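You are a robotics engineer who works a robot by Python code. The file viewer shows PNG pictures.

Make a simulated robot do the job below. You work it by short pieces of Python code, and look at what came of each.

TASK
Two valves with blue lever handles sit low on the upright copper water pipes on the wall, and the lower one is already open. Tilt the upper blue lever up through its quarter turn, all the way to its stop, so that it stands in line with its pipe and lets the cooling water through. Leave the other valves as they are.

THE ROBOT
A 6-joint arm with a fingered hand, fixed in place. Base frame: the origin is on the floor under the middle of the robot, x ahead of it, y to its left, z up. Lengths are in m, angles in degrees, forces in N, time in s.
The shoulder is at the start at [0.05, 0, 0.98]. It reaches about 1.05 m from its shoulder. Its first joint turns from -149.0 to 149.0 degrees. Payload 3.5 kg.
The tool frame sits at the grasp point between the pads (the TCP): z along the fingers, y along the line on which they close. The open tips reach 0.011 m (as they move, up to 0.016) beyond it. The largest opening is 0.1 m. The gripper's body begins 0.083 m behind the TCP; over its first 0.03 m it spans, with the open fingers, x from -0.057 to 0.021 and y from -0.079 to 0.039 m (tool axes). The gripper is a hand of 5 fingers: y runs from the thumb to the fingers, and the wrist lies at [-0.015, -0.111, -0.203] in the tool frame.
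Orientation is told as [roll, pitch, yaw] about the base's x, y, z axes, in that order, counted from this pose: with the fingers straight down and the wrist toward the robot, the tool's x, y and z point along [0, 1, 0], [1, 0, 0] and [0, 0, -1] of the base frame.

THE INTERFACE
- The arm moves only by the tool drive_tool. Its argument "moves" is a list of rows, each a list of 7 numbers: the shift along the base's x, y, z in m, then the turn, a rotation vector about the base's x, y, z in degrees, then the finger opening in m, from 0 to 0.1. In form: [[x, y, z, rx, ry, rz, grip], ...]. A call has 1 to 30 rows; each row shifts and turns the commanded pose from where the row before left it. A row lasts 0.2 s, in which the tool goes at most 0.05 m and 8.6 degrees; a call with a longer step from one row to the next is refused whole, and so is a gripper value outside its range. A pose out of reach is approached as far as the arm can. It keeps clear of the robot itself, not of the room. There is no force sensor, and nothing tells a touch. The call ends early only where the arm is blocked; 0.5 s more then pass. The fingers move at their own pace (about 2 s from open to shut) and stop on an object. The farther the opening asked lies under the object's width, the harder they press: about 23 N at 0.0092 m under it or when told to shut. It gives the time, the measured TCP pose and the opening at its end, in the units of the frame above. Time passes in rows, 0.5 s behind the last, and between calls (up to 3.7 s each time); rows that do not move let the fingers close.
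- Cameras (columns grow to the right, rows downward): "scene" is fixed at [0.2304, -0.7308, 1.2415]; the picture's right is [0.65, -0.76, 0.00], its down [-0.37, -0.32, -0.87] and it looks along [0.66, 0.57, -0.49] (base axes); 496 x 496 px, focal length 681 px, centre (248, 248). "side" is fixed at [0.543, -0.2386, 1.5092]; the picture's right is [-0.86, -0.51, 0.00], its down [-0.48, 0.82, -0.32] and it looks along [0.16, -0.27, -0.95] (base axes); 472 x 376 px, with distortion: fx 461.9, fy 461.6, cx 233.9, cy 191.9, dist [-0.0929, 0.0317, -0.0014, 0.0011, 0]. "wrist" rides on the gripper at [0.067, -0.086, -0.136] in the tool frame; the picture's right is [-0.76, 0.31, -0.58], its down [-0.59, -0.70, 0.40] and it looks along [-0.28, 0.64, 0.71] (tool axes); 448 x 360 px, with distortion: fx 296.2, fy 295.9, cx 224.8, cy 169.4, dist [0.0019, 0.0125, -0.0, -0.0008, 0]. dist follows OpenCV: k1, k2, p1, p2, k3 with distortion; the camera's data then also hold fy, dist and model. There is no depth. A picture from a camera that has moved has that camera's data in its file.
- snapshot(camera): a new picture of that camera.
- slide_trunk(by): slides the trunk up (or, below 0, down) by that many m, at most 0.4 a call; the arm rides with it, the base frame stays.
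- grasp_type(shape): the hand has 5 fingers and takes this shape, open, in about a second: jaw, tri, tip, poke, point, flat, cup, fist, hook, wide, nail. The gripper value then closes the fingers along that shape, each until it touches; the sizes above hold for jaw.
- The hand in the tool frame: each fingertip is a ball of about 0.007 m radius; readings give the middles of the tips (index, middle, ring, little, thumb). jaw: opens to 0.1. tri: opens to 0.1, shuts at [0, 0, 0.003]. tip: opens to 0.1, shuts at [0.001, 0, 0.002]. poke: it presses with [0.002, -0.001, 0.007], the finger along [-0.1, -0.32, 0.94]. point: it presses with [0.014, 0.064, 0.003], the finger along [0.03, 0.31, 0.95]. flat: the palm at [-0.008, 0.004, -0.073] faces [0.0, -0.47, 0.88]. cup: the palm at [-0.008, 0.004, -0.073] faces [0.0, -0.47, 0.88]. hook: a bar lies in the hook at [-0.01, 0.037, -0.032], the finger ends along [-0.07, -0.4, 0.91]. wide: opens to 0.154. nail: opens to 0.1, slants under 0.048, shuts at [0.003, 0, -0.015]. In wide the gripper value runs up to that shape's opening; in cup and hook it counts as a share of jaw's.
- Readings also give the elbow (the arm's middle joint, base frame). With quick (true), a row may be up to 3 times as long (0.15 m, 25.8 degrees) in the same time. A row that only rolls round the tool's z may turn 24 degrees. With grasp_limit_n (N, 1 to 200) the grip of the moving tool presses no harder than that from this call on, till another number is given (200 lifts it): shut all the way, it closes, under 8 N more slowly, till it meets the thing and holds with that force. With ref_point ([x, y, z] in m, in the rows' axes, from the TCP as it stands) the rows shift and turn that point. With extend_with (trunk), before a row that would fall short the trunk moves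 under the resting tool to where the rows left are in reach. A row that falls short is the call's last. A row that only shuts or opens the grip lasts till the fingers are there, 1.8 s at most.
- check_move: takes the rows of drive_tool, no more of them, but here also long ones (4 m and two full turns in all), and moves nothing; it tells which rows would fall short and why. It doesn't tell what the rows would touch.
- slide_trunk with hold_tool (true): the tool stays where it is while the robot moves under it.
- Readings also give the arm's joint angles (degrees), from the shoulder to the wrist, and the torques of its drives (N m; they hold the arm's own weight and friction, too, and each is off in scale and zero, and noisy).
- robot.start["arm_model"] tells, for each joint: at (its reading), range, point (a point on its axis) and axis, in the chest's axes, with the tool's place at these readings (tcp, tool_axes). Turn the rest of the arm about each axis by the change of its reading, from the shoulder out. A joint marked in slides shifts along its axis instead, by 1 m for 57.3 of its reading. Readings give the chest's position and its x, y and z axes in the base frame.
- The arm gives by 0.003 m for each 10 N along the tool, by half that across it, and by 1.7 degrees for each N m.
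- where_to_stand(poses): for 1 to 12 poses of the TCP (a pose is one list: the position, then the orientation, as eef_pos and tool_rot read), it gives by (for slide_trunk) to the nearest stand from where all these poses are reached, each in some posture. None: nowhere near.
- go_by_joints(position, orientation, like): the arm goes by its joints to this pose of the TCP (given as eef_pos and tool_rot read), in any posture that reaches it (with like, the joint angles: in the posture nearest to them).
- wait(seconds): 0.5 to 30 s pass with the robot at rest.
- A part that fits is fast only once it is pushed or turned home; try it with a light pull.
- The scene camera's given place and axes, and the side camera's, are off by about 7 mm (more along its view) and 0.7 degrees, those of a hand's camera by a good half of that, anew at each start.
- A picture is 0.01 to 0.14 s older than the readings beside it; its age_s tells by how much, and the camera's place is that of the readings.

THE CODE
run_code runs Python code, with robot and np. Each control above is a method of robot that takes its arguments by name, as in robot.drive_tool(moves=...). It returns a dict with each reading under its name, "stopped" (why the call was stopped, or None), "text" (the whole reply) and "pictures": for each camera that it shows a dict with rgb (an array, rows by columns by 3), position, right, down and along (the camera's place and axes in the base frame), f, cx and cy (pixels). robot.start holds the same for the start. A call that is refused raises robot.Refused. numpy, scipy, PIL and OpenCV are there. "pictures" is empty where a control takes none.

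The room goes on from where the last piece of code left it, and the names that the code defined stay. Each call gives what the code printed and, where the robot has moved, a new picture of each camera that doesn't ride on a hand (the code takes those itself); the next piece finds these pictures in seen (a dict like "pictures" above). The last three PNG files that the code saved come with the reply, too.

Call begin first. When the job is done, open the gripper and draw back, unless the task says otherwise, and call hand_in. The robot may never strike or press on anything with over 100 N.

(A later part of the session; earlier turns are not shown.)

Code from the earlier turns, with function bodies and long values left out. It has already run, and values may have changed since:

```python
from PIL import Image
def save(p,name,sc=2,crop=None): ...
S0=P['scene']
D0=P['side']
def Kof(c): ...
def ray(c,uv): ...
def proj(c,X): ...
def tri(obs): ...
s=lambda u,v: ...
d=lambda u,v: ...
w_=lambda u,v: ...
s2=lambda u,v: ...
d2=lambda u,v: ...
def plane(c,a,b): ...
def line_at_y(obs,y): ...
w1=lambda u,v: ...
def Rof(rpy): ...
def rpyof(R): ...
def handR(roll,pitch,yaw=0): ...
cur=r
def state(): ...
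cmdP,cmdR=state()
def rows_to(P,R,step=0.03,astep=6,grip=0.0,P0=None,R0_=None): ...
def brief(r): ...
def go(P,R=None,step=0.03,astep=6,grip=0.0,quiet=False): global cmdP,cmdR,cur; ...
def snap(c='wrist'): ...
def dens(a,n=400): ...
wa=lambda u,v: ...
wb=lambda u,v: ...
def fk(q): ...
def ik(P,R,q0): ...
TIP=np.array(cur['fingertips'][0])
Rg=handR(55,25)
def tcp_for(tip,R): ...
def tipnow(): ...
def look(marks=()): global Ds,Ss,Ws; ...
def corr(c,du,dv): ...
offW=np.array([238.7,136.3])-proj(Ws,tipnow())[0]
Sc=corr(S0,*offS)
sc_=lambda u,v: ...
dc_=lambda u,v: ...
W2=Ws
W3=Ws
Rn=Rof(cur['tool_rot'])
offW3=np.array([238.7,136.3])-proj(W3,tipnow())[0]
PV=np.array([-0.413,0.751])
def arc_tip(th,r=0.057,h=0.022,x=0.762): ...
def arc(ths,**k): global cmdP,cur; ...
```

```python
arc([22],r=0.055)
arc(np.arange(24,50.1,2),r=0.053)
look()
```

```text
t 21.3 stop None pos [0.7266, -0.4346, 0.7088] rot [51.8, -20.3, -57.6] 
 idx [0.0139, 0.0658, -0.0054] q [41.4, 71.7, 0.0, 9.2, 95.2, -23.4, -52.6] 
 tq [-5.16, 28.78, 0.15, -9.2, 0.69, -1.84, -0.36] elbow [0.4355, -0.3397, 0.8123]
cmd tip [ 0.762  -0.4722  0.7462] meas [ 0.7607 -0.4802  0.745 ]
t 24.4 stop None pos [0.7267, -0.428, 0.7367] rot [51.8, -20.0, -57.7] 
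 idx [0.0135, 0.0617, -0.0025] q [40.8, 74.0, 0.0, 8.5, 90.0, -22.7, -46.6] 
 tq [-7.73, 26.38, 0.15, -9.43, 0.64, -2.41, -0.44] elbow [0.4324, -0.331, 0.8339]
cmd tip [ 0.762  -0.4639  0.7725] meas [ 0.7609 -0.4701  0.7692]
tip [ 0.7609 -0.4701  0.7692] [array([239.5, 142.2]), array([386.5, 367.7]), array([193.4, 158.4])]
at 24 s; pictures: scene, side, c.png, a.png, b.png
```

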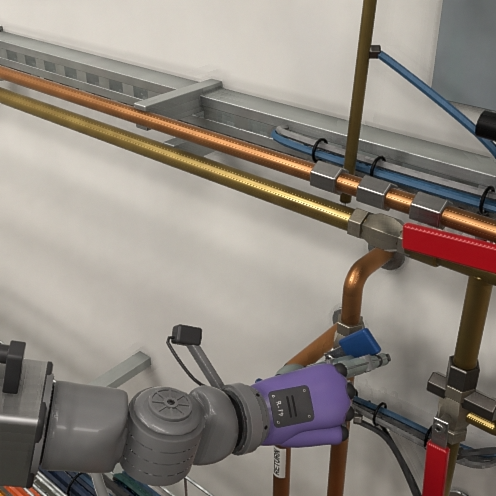

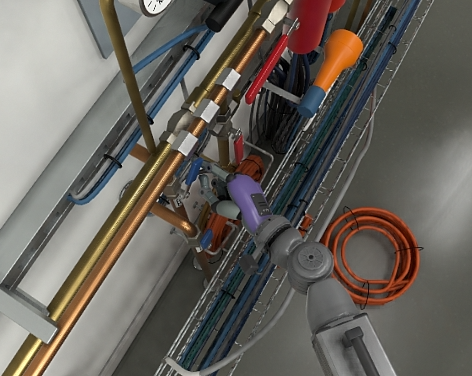

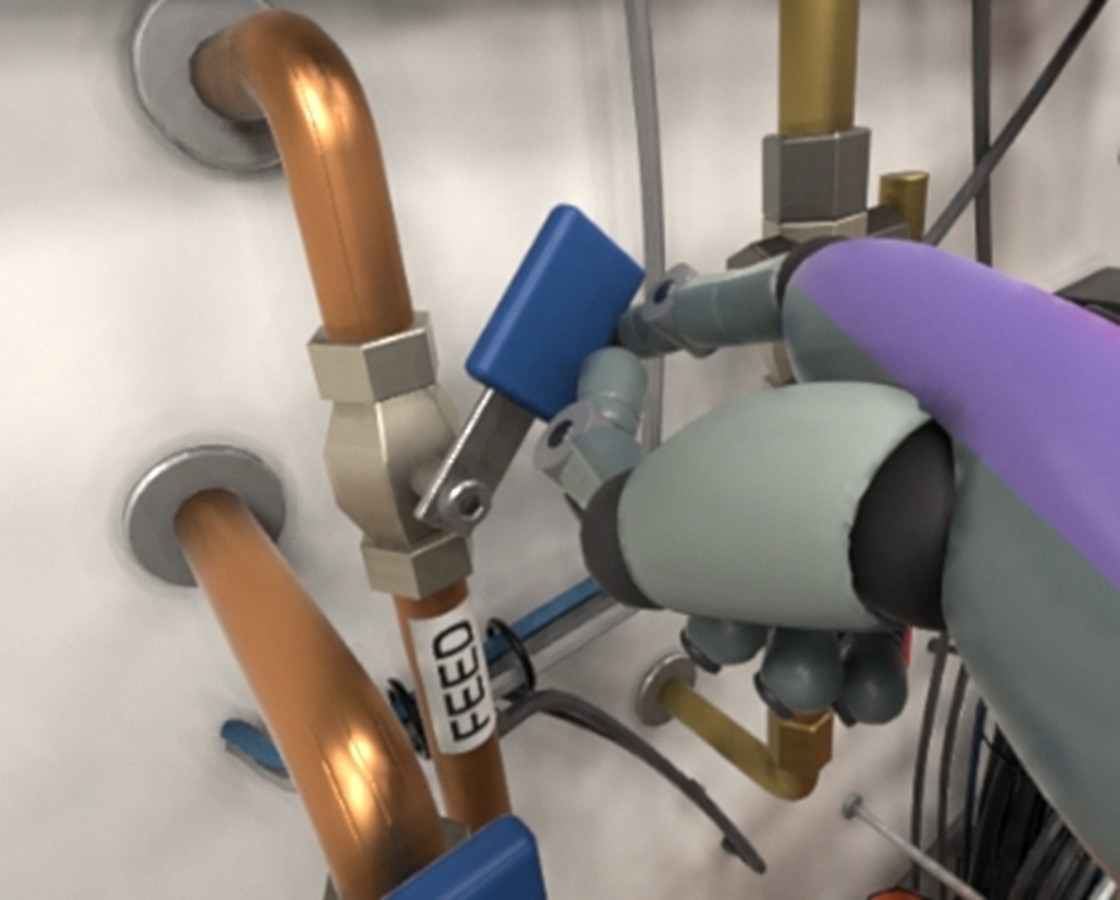

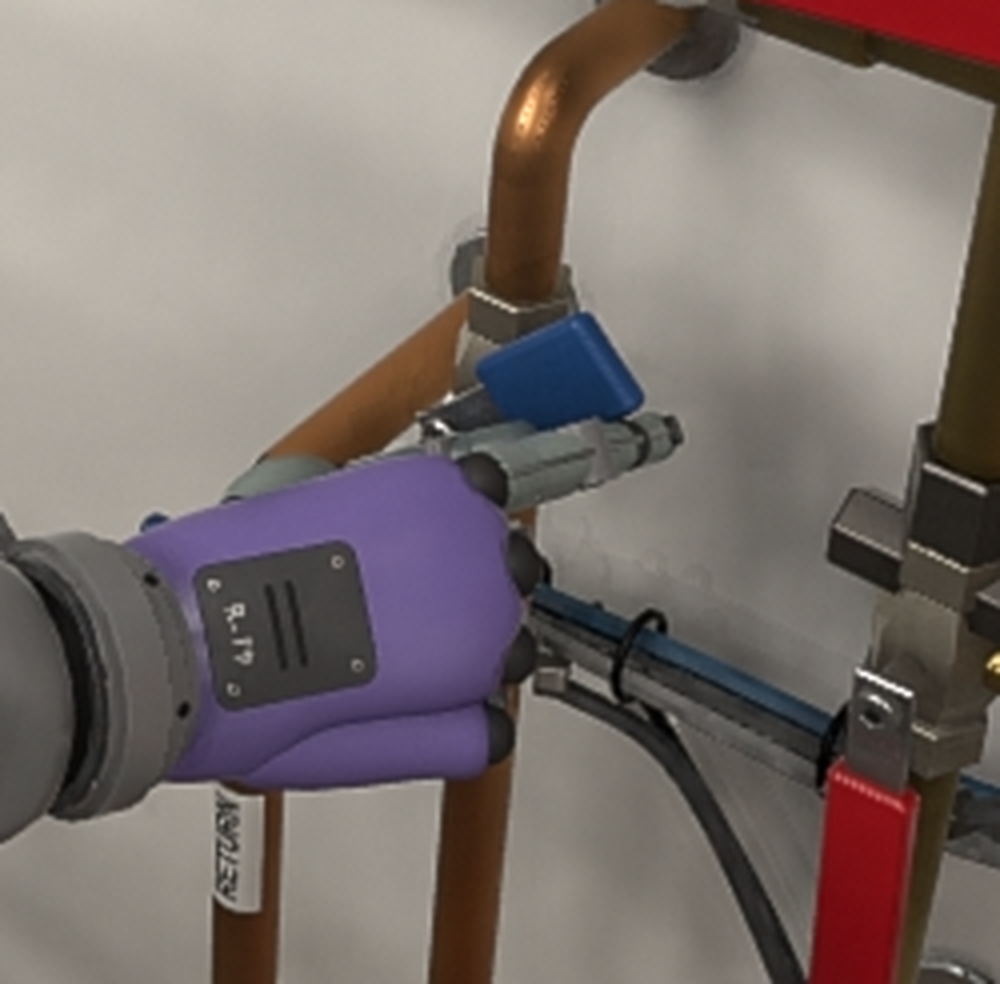

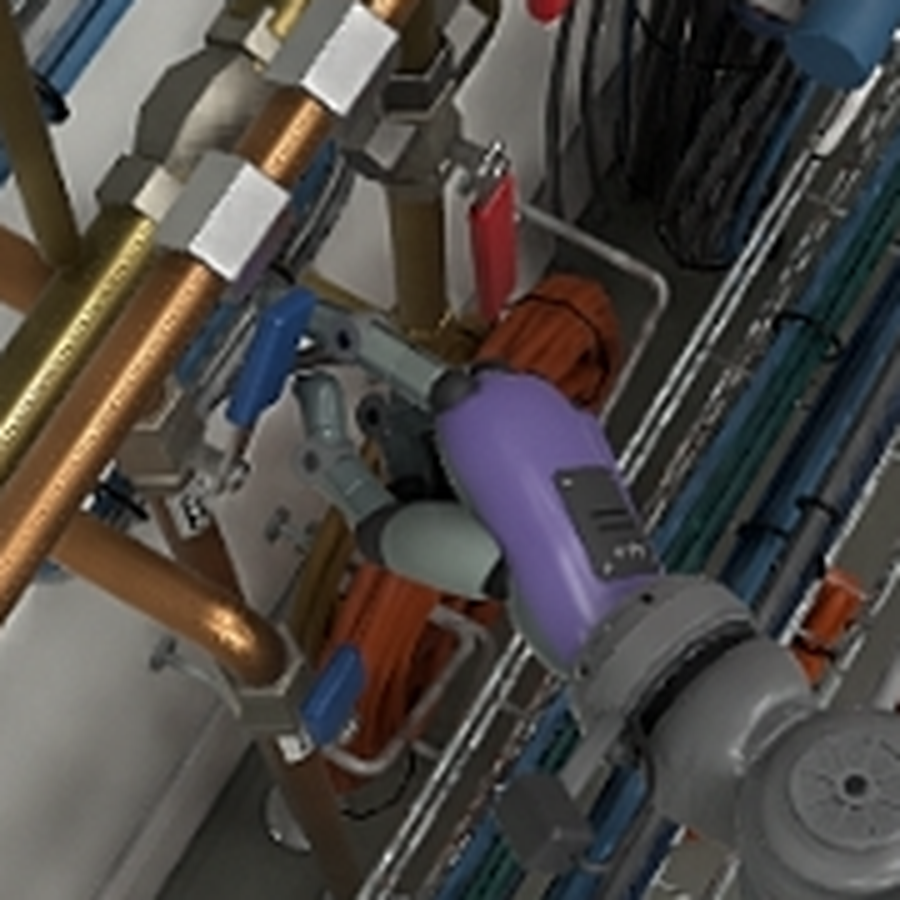

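```python
arc(np.arange(52,80.1,2),r=0.054)
look()
```

```text
t 27.8 stop None pos [0.7283, -0.4063, 0.7597] rot [51.8, -20.2, -57.7] 
 idx [0.0147, 0.0627, -0.0039] q [39.3, 75.7, 0.0, 7.5, 86.0, -21.4, -42.0] 
 tq [-6.63, 25.78, 0.14, -8.64, 0.66, -1.97, -0.5] elbow [0.4353, -0.3125, 0.8538]
cmd tip [ 0.762  -0.444   0.7954] meas [ 0.7623 -0.4487  0.7945]
tip [ 0.7623 -0.4487  0.7945] [array([237.3, 139.7]), array([372.2, 340.3]), array([184.7, 162.3])]
at 28 s; pictures: scene, side, c.png, a.png, b.png
```

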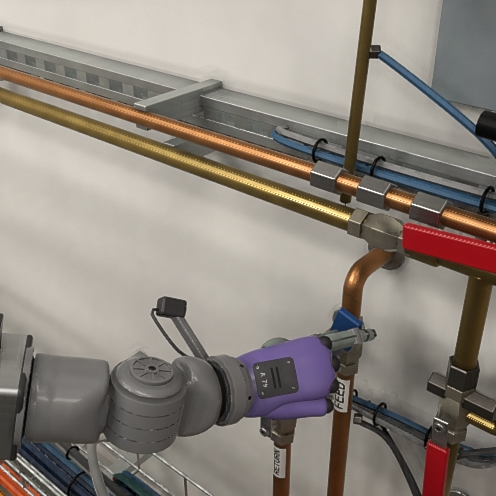

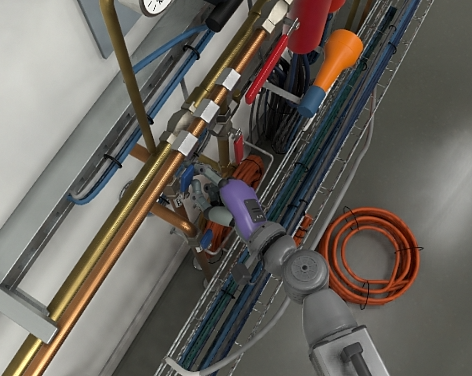

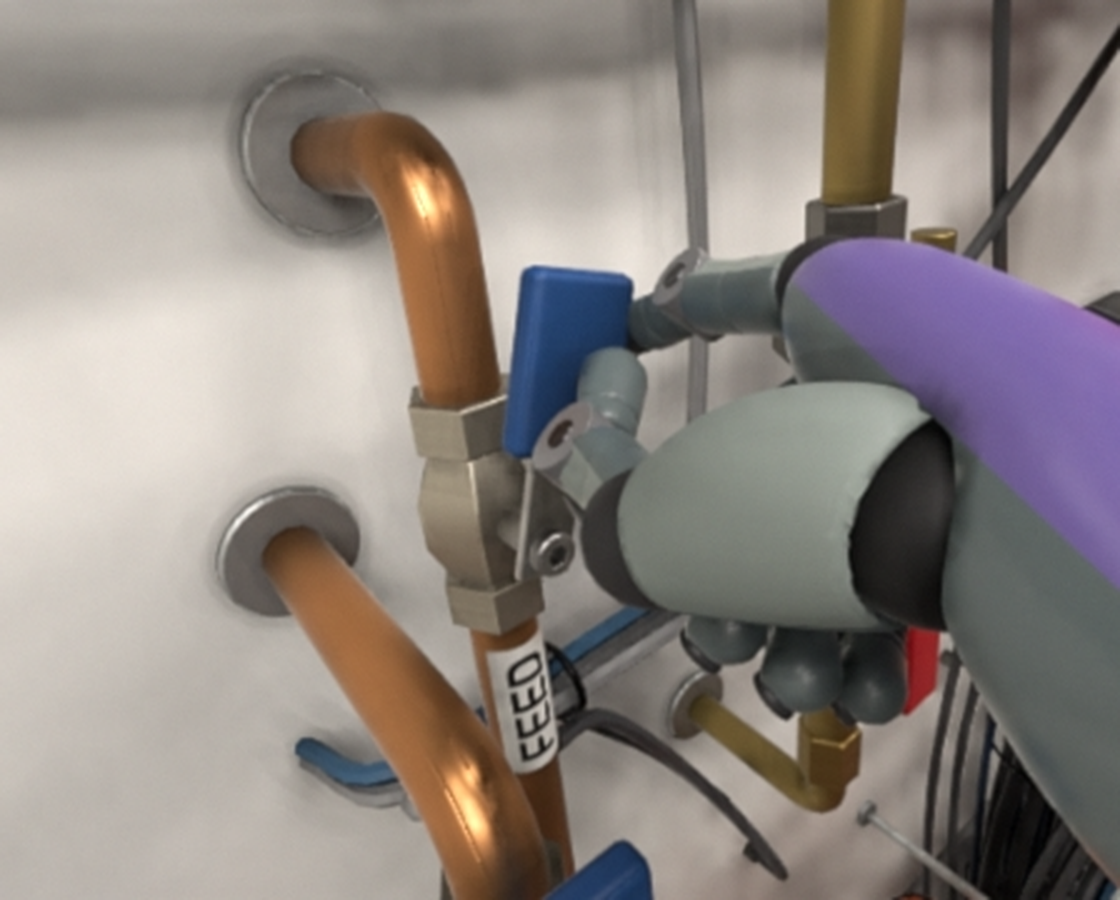

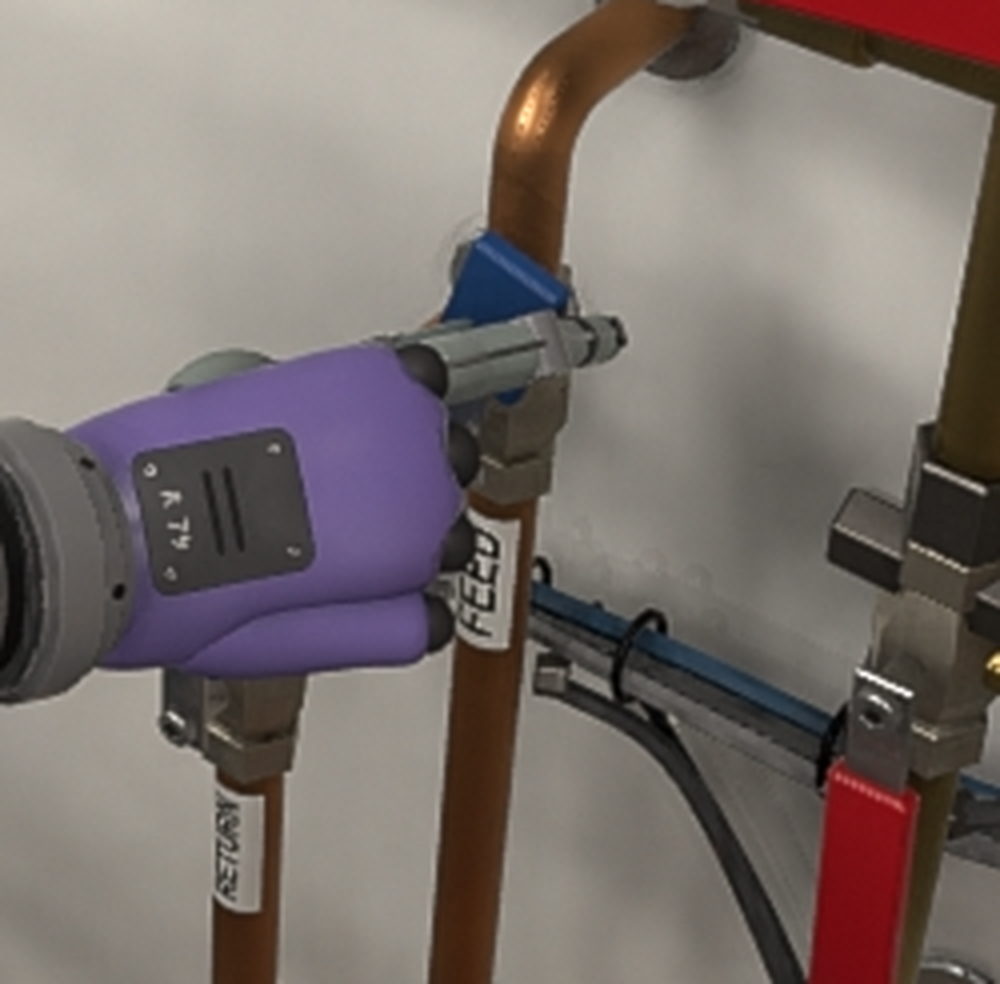

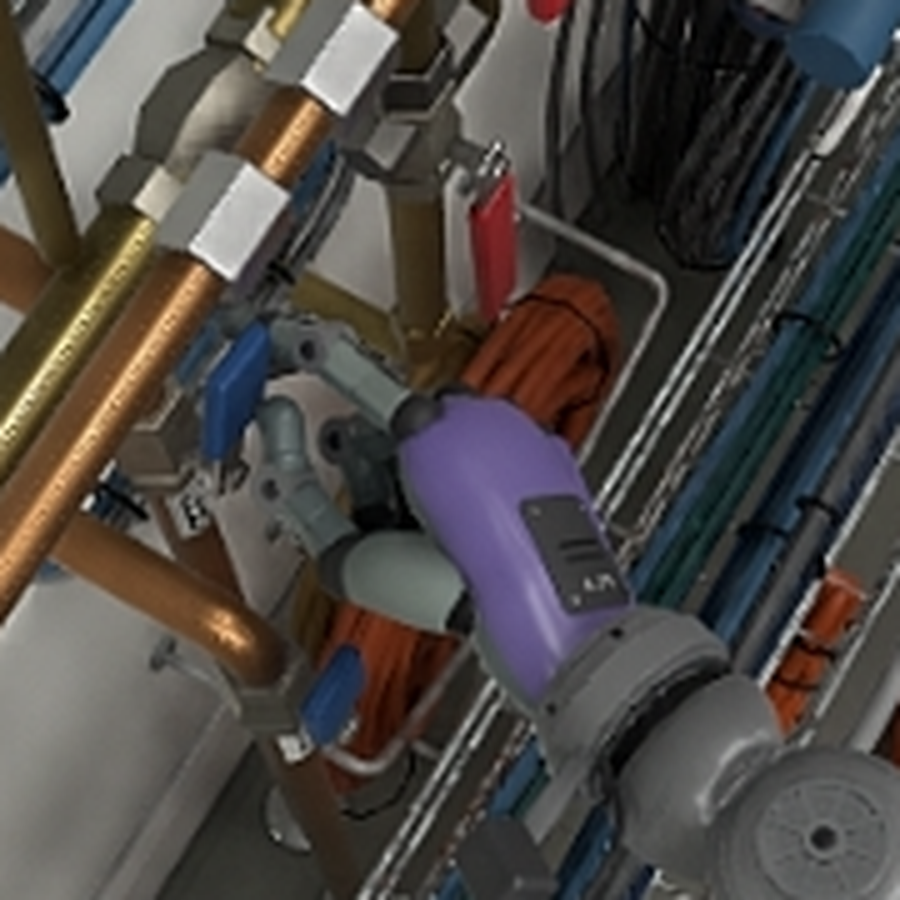

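```python
def bluetop(c):
    im=c['rgb'].astype(float)[295:335,310:375]
    b=np.clip((im[...,2]-im[...,0]-15)/35,0,1)
    b=b[:28]
    ys,xs=np.mgrid[:b.shape[0],:b.shape[1]]
    return round(b.sum(),1),round((b*xs).sum()/b.sum()+310,2),round((b*ys).sum()/b.sum()+295,2)
print(bluetop(Ss))
def push(y,z=0.798):
    go(tcp_for([0.762,y,z],Rg),step=0.0013,quiet=True)
    print('cmd y',y,'tip',tipnow().round(4),'idx',cur['fingertips'][0],'tq',cur['joint torques'],'blue',bluetop(snap('scene')))
for y in(-0.4405,-0.438,-0.4355,-0.433,-0.4305):
    push(y)
    if cur['joint torques'][0]<-16:break
look()
```

```text
(np.float64(236.5), np.float64(345.16), np.float64(317.13))
cmd y -0.4405 tip [ 0.7617 -0.4464  0.7978] idx [0.0147, 0.0628, -0.0025] tq [-8.08, 22.47, 0.1, -9.38, 0.33, -2.22, -0.38] blue (np.float64(298.2), np.float64(342.09), np.float64(316.1))
cmd y -0.438 tip [ 0.7617 -0.4447  0.7982] idx [0.0138, 0.0638, -0.0044] tq [-8.33, 22.4, 0.14, -8.42, 0.4, -2.17, -0.55] blue (np.float64(307.9), np.float64(340.75), np.float64(315.59))
cmd y -0.4355 tip [ 0.7605 -0.4423  0.7973] idx [0.0138, 0.0638, -0.0044] tq [-8.22, 20.42, 0.03, -9.07, 0.26, -2.46, -0.57] blue (np.float64(325.6), np.float64(339.08), np.float64(314.98))
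cmd y -0.433 tip [ 0.7612 -0.4401  0.7977] idx [0.014, 0.063, -0.0041] tq [-8.11, 18.76, 0.25, -10.12, 0.27, -2.49, -0.6] blue (np.float64(322.8), np.float64(336.9), np.float64(313.91))
cmd y -0.4305 tip [ 0.7593 -0.4366  0.799 ] idx [0.014, 0.063, -0.0041] tq [-7.44, 17.77, 0.4, -9.87, 0.01, -2.65, -0.46] blue (np.float64(318.1), np.float64(334.21), np.float64(312.52))
tip [ 0.7593 -0.4366  0.799 ] [array([239.1, 139.5]), array([361.4, 333.7]), array([182., 168.])]
at 32 s; pictures: scene, side, c.png, a.png, b.png
```

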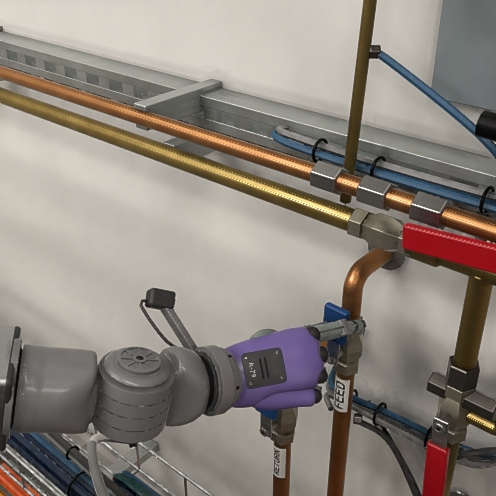

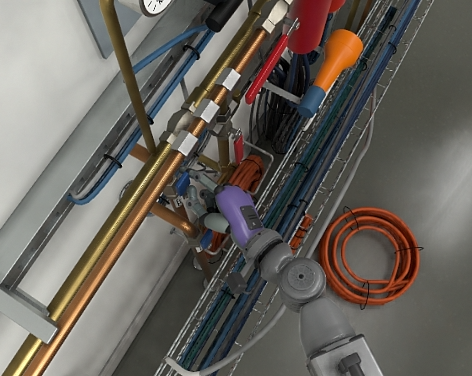

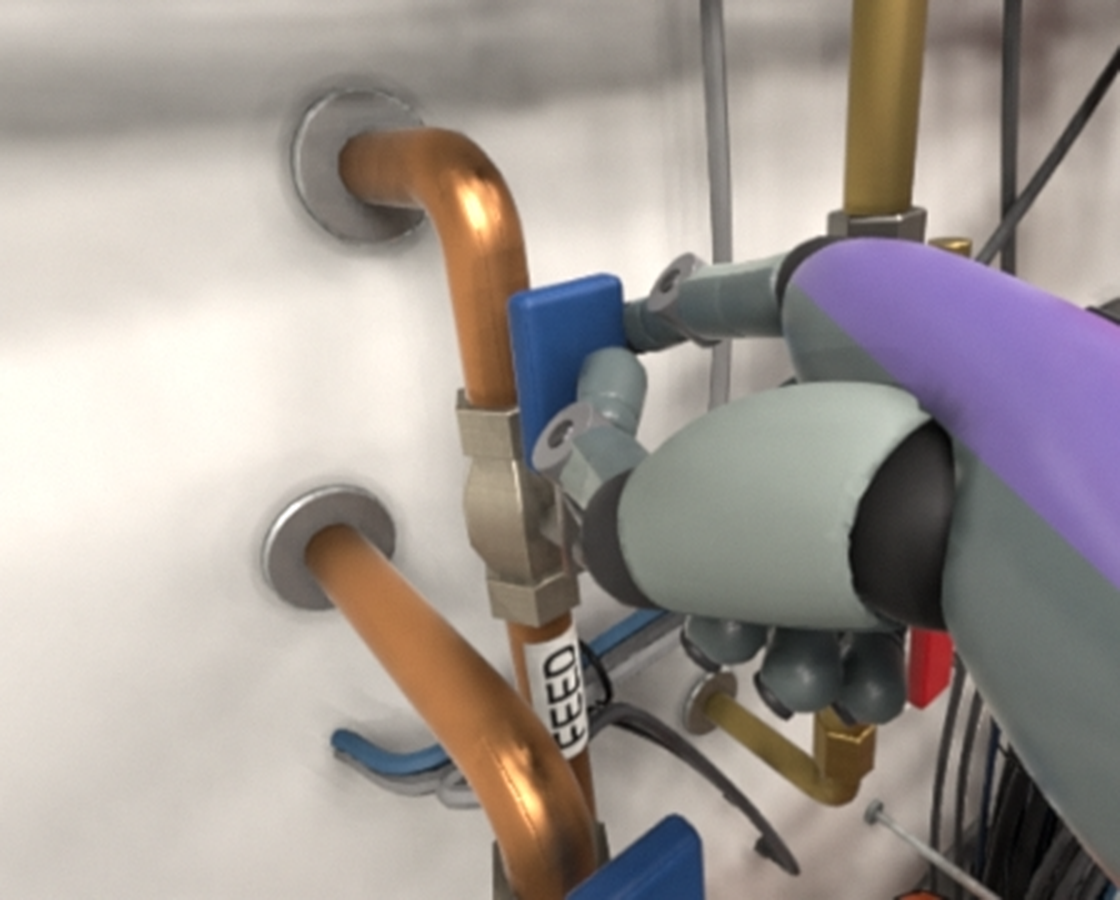

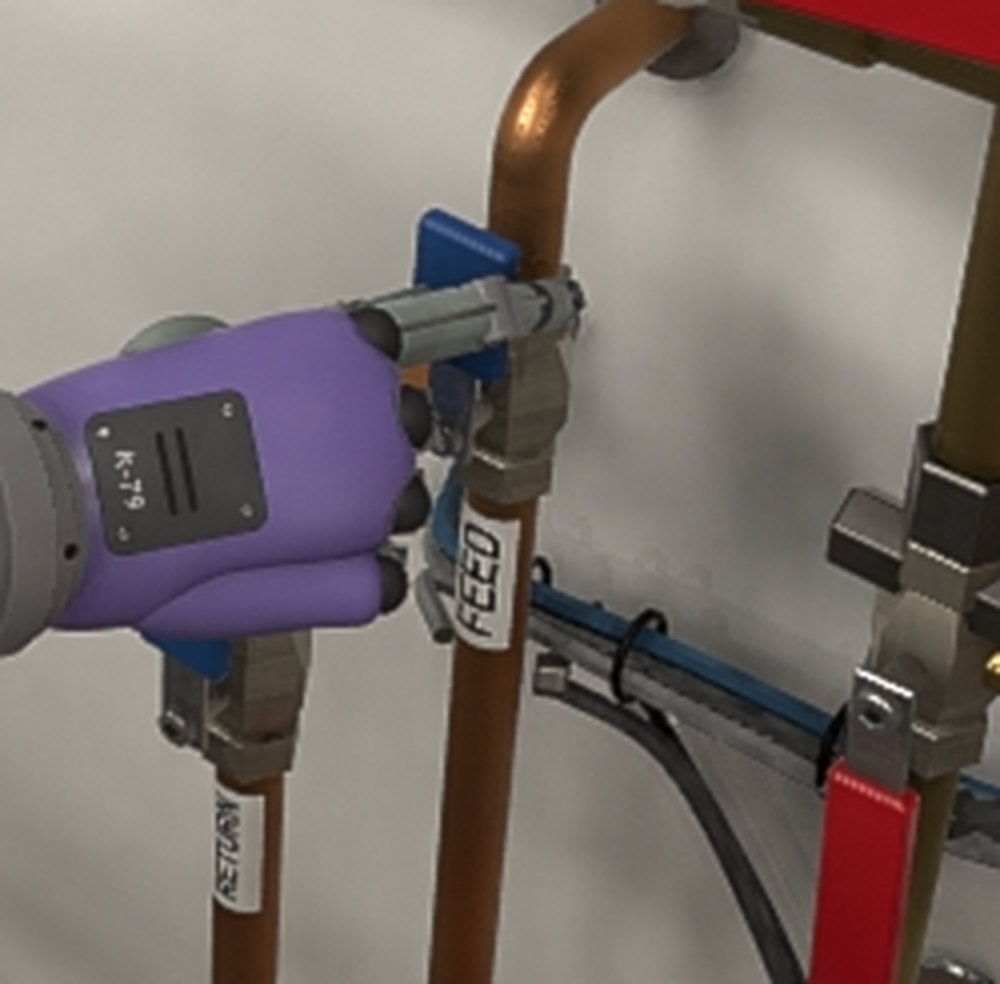

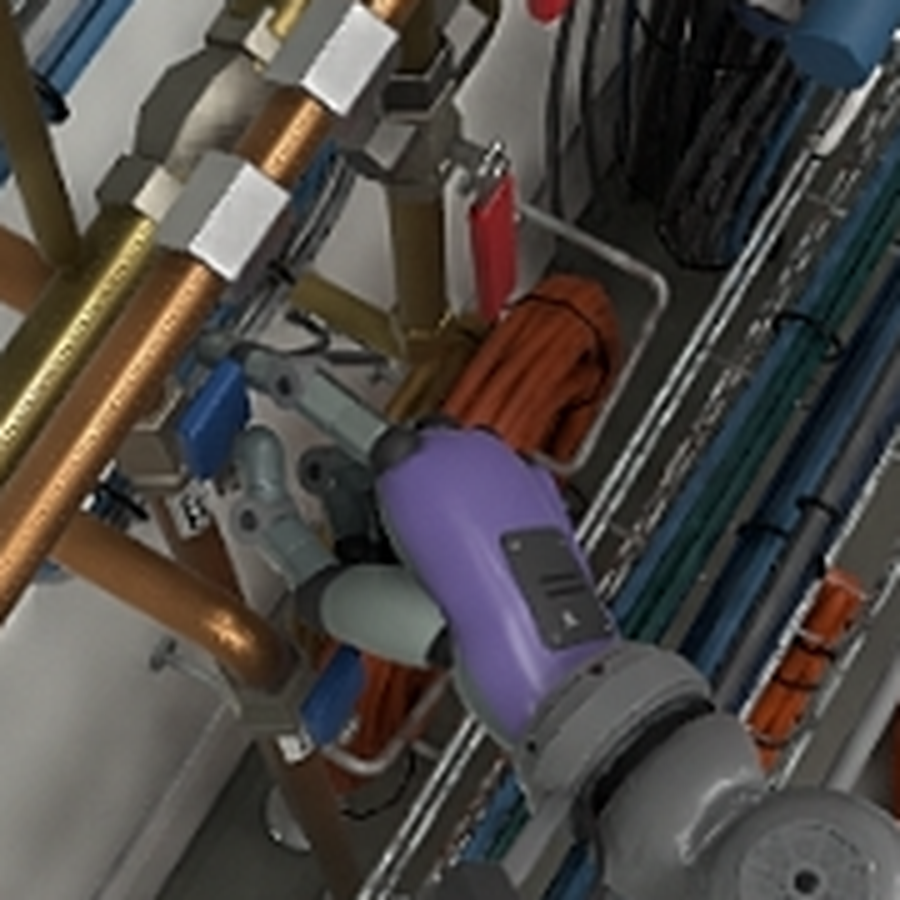

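```python
def bluetop(c):
    im=c['rgb'].astype(float)[295:316,310:375]
    b=np.clip((im[...,2]-im[...,0]-15)/35,0,1)
    ys,xs=np.mgrid[:b.shape[0],:b.shape[1]]
    return [round(float(v),2) for v in(b.sum(),(b*xs).sum()/b.sum()+310,(b*ys).sum()/b.sum()+295)]
print(bluetop(Ss))
for y in(-0.429,-0.4275,-0.426,-0.4245,-0.423):
    push(y)
    if cur['joint torques'][0]<-15:break
look()
```

```text
[226.69, 334.46, 310.4]
cmd y -0.429 tip [ 0.7611 -0.4363  0.7993] idx [0.014, 0.063, -0.0041] tq [-8.0, 16.39, 0.31, -10.35, -0.05, -2.64, -0.52] blue [230.0, 334.07, 310.3]
cmd y -0.4275 tip [ 0.7606 -0.4353  0.8001] idx [0.014, 0.063, -0.0041] tq [-9.67, 16.24, 0.18, -11.03, -0.09, -2.89, -0.57] blue [236.8, 333.22, 310.12]
cmd y -0.426 tip [ 0.7614 -0.4343  0.7993] idx [0.0139, 0.0645, -0.0037] tq [-10.64, 13.67, 0.51, -11.82, -0.14, -3.42, -0.73] blue [235.77, 333.26, 310.13]
cmd y -0.4245 tip [ 0.7607 -0.4338  0.7995] idx [0.0131, 0.0632, -0.0043] tq [-11.98, 15.07, -0.08, -13.35, -0.21, -4.18, -0.77] blue [235.57, 333.32, 310.15]
cmd y -0.423 tip [ 0.7603 -0.4338  0.799 ] idx [0.0131, 0.0632, -0.0043] tq [-13.93, 12.82, 0.07, -15.86, -0.39, -4.96, -0.82] blue [236.4, 333.27, 310.14]
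tip [ 0.7603 -0.4338  0.799 ] [array([239.1, 138. ]), array([359.7, 332.3]), array([180.6, 169.1])]
at 36 s; pictures: scene, side, c.png, a.png, b.png
```

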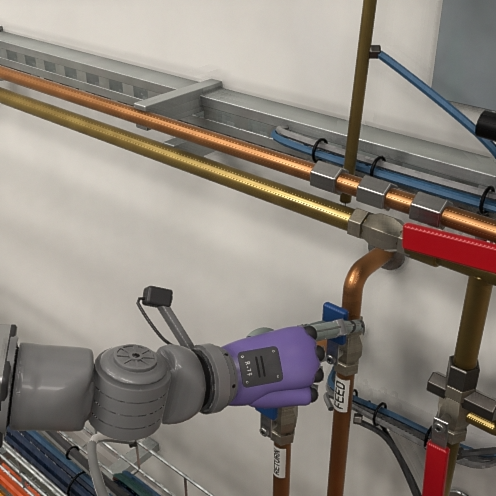

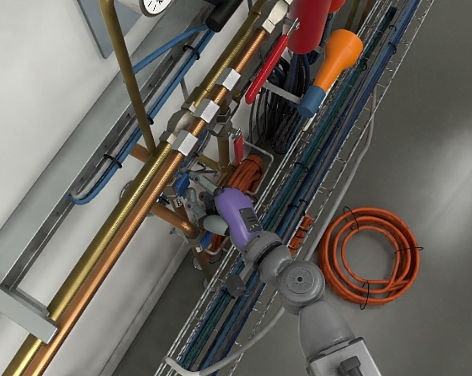

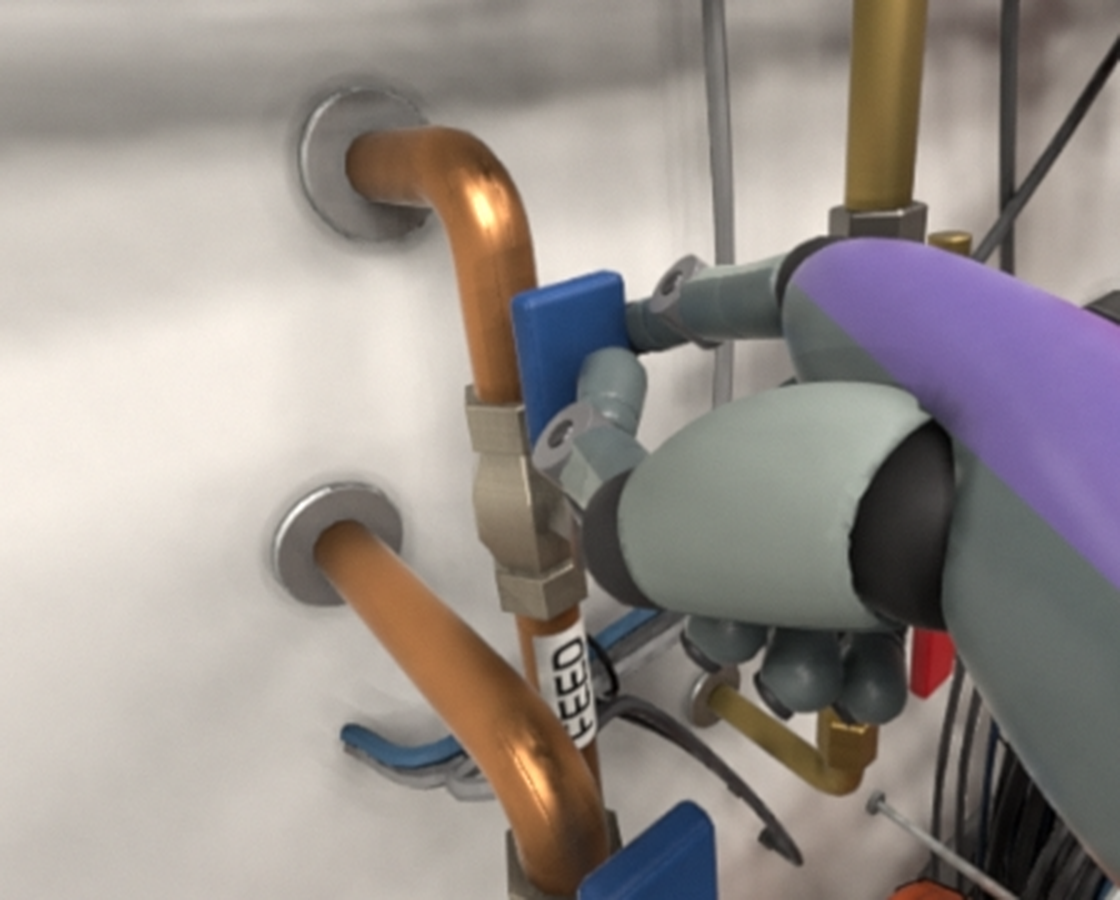

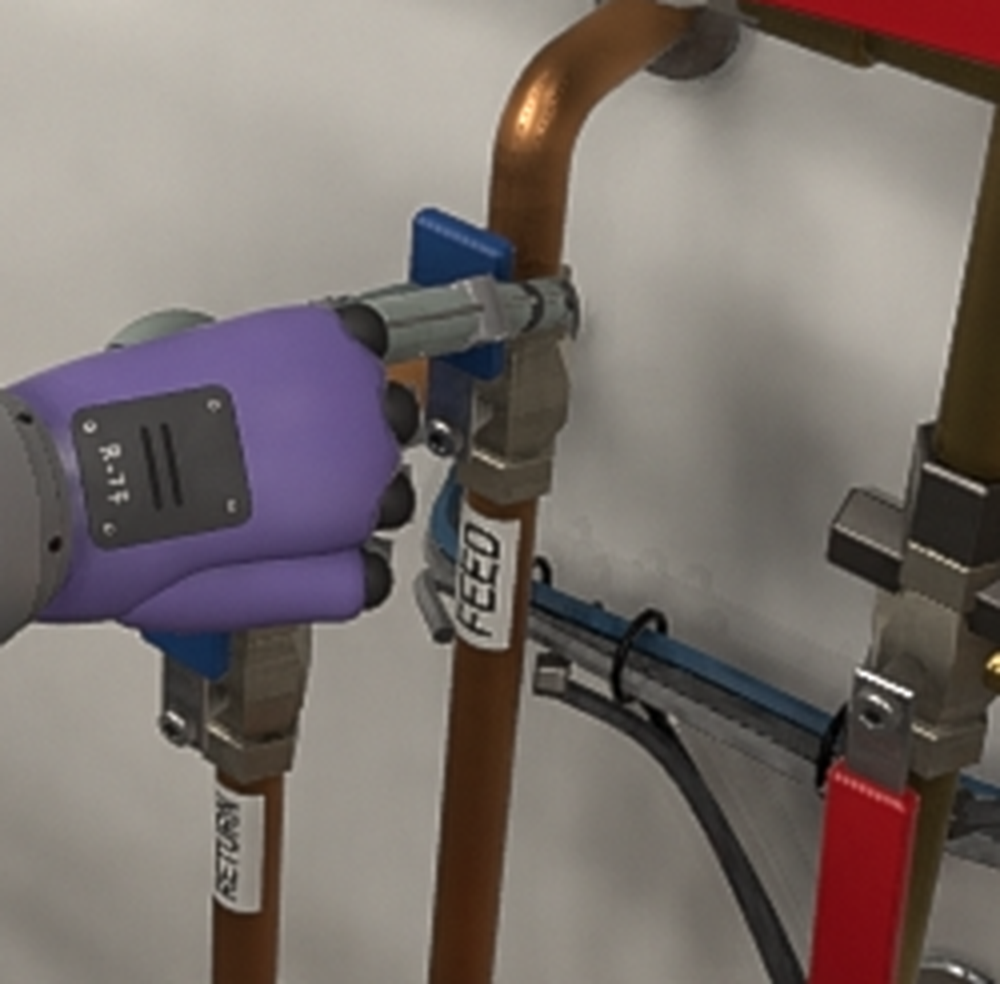

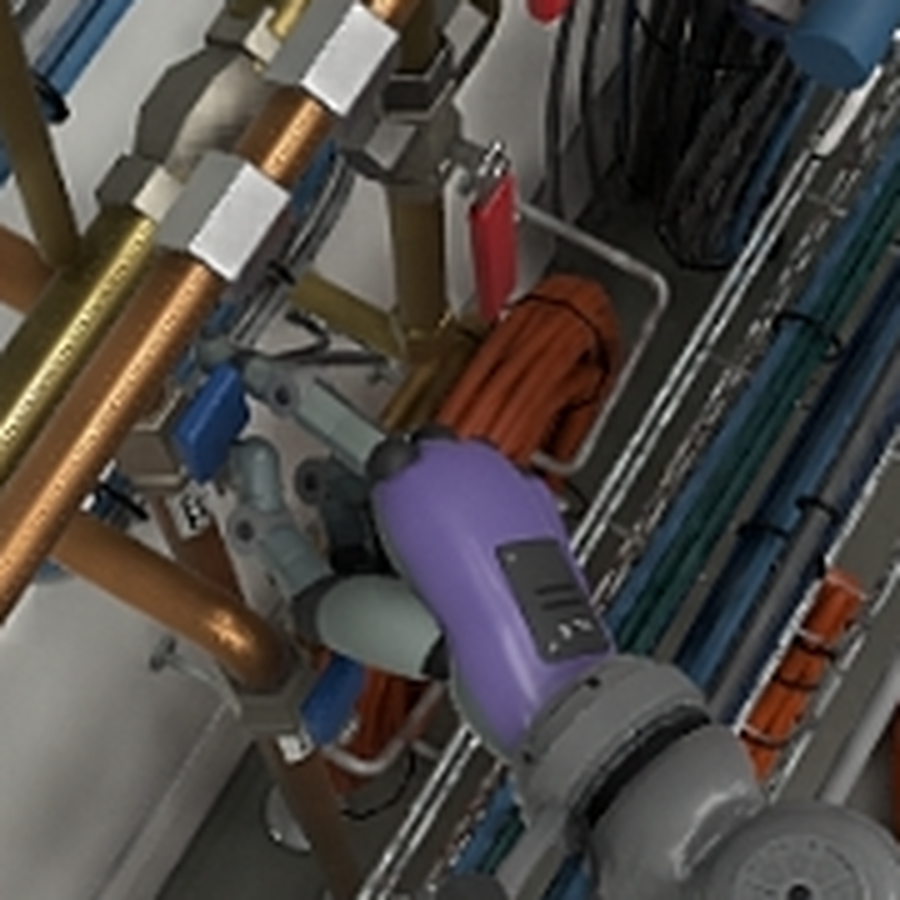

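```python
go(tcp_for([0.761,-0.452,0.799],Rg),step=0.005)
print(bluetop(snap('scene')))
go(tcp_for([0.68,-0.468,0.81],Rg),step=0.012)
look()
print(bluetop(Ss))
```

```text
t 37.4 stop None pos [0.7263, -0.41, 0.7659] rot [51.2, -21.0, -57.0] 
 idx [0.0145, 0.0501, 0.0009] q [39.7, 76.1, 0.0, 7.5, 85.6, -22.1, -42.4] 
 tq [0.09, 19.89, 0.02, -5.29, 0.53, 0.23, -0.13] elbow [0.43, -0.3136, 0.8552]
[237.97, 333.23, 310.14]
t 39.2 stop None pos [0.6454, -0.4265, 0.7773] rot [51.2, -21.0, -57.0] 
 idx [0.0145, 0.0618, -0.0042] q [46.6, 76.2, 0.0, 4.7, 85.1, -28.7, -43.7] 
 tq [-0.36, 19.07, 0.09, -4.92, 0.45, 0.07, -0.09] elbow [0.3592, -0.3269, 0.8699]
tip [ 0.679  -0.4675  0.8125] [array([236.1, 140.8]), array([344.7, 373.1]), array([233.3, 173.1])]
[239.8, 333.21, 310.14]
at 39 s; pictures: scene, side, c.png, a.png, b.png
```

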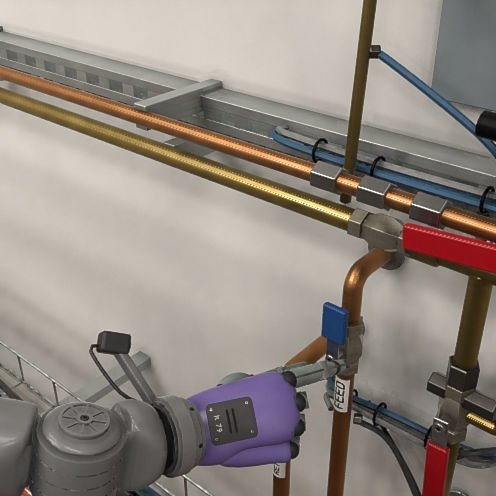

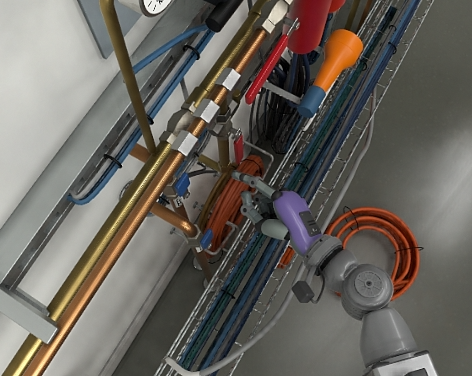

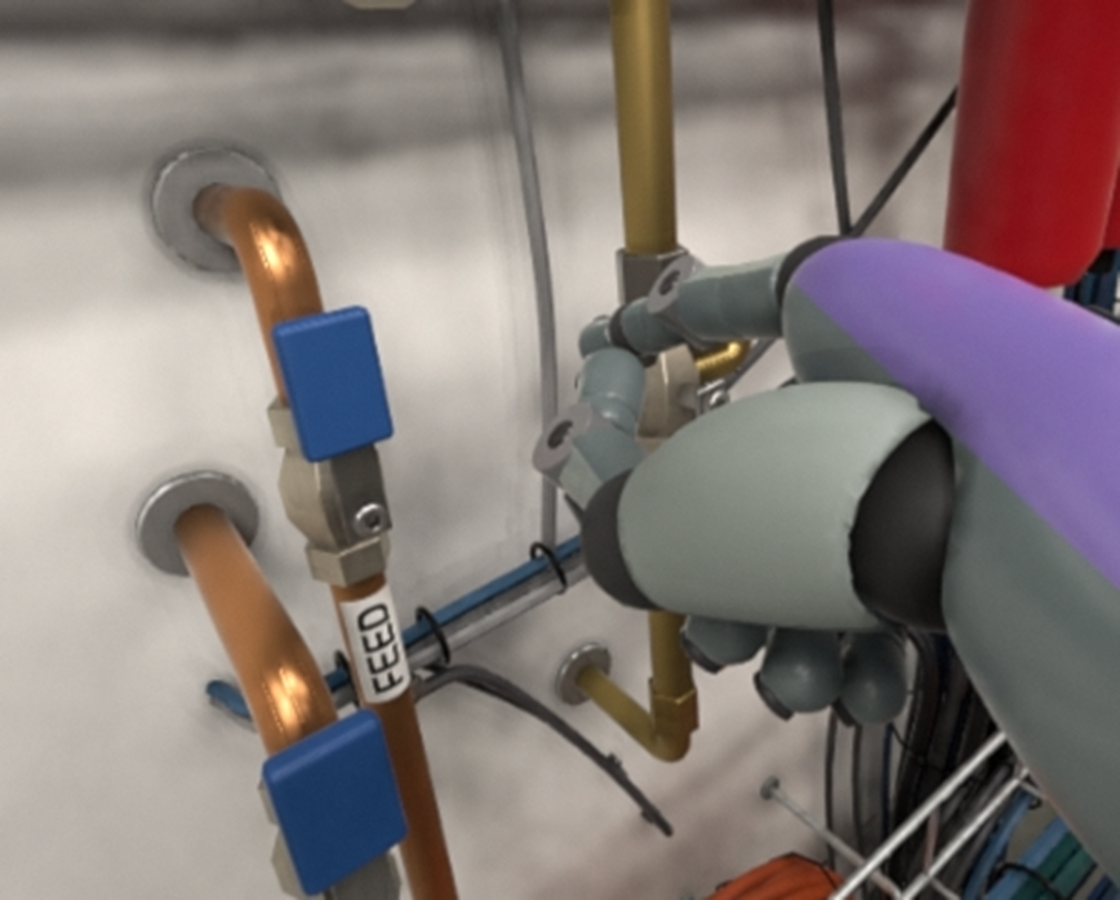

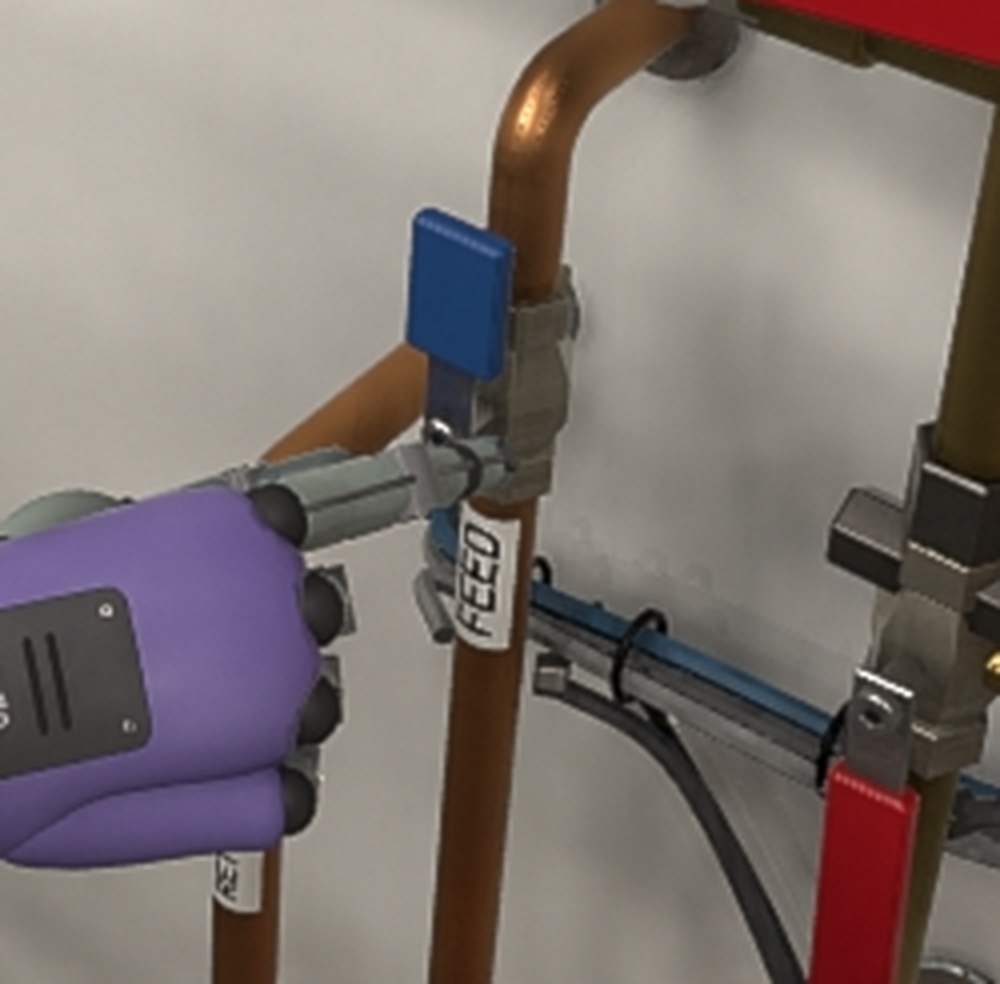

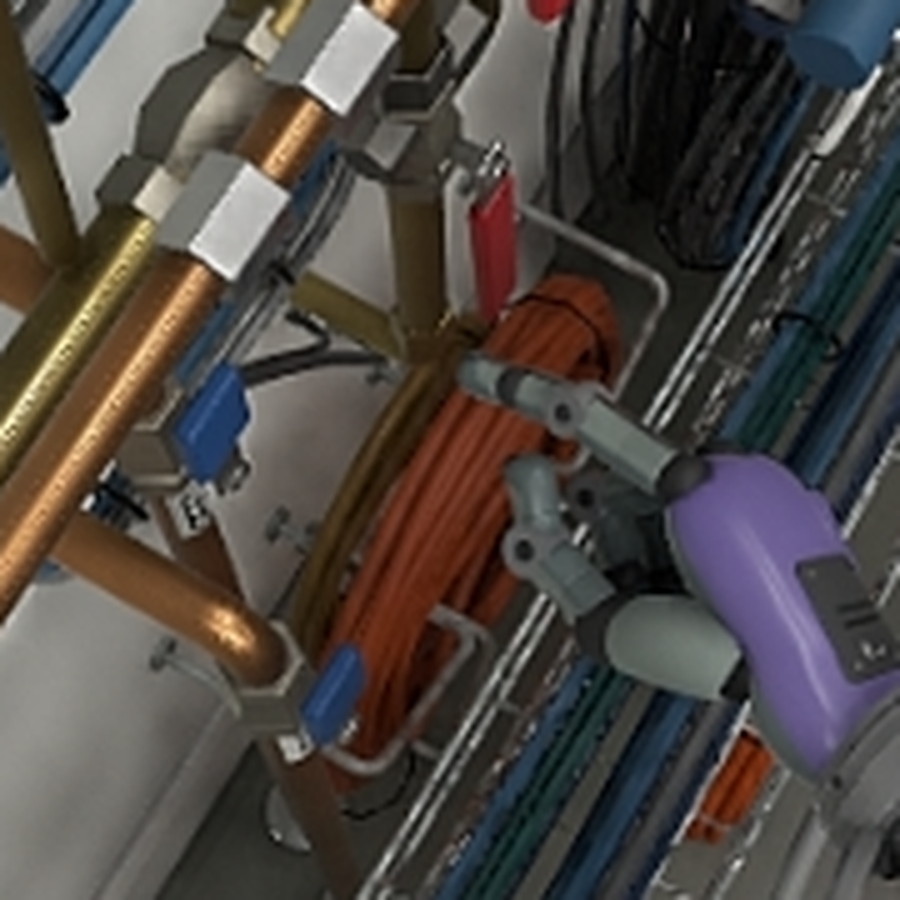

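```python
W4=Ws
def onplane(c,uv,x=0.745):
    o,v=ray(c,uv);return o+v*(x-o[0])/v[0]
W4c=corr(W4,*(np.array([238.7,136.3])-proj(W4,tipnow())[0]))
a=onplane(W4c,np.array([366,310])/2.5-.5);b=onplane(W4c,np.array([392,433])/2.5-.5)
print('edge',a.round(4),b.round(4),np.degrees(np.arctan2(a[2]-b[2],-(a[1]-b[1]))))
a=onplane(Sc,(220+414/4-.5,250+220/4-.5));b=onplane(Sc,(220+407/4-.5,250+342/4-.5))
print('edge scene',a.round(4),b.round(4),np.degrees(np.arctan2(a[2]-b[2],-(a[1]-b[1]))))
go(tcp_for([0.61,-0.46,0.89],Rg),step=0.02)
Rb=Rof([0,10,0])
go([0.50,-0.36,0.95],Rb)
cur=robot.grasp_type(shape='jaw')
cur=robot.drive_tool(moves=[[0,0,0,0,0,0,0.1]]);print(cur['text'])
Se=snap('scene');De=snap('side')
Image.fromarray(np.hstack([S0['rgb'][190:,230:],Se['rgb'][190:,230:]])).resize((1330,765),Image.LANCZOS).save('a.png')
Image.fromarray(np.hstack([D0['rgb'][:300,100:380],De['rgb'][:300,100:380]])).resize((1400,750),Image.LANCZOS).save('b.png')
print(bluetop(Se))
```

```text
edge [ 0.745  -0.4275  0.8205] [ 0.745  -0.4272  0.7782] 89.49563418431961
edge scene [ 0.745  -0.4006  0.8167] [ 0.745  -0.4011  0.7758] 90.68882832715647
t 40.8 stop None pos [0.5753, -0.4183, 0.8561] rot [51.1, -21.0, -57.0] 
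 idx [0.0145, 0.0618, -0.0042] q [51.8, 83.6, 0.0, 0.9, 73.8, -35.1, -31.5] 
 tq [0.07, 16.71, 0.0, -1.91, 0.66, 0.38, -0.21] elbow [0.2959, -0.3102, 0.9352]
t 44.0 stop None pos [0.4994, -0.3601, 0.9504] rot [0.1, 9.7, 0.0] 
 idx [0.0145, 0.0618, -0.0042] q [45.1, 109.7, 0.0, 4.7, 19.0, -89.6, -41.7] 
 tq [0.04, 17.21, 0.0, 8.09, 0.51, 0.66, -0.02] elbow [0.3562, -0.3101, 1.1372]
time_s: 45.5
eef_pos: [0.4995, -0.3601, 0.9502]
tool_rot: [0.1, 9.7, -0.1]
grip_width: 0.0999
shape: jaw
fingertips: [[0.0058, 0.055, -0.0005], [-0.0103, 0.0559, 0.0036], [-0.0271, 0.0576, -0.0001], [-0.0429, 0.0526, -0.0211], [0.0008, -0.0573, 0.003]]
joint angles: [45.1, 109.6, 0.0, 4.7, 19.0, -89.6, -41.6]
joint torques: [-0.45, 17.65, 0.22, 8.45, 0.49, 0.83, -0.05]
elbow: [0.3584, -0.3084, 1.1339]
joints allow a turn about the tool's z of: [120.0, -10.0]
trunk travel left (down, up): [-0.475, 0.235]
chest position: [0.0007, -0.0002, 0.9791]
chest axes: [[1.0, 0.0, -0.0003], [0.0, 1.0, 0.0002], [0.0003, -0.0002, 1.0]]
[238.91, 333.18, 310.14]
at 46 s; pictures: scene, side, a.png, b.png
```

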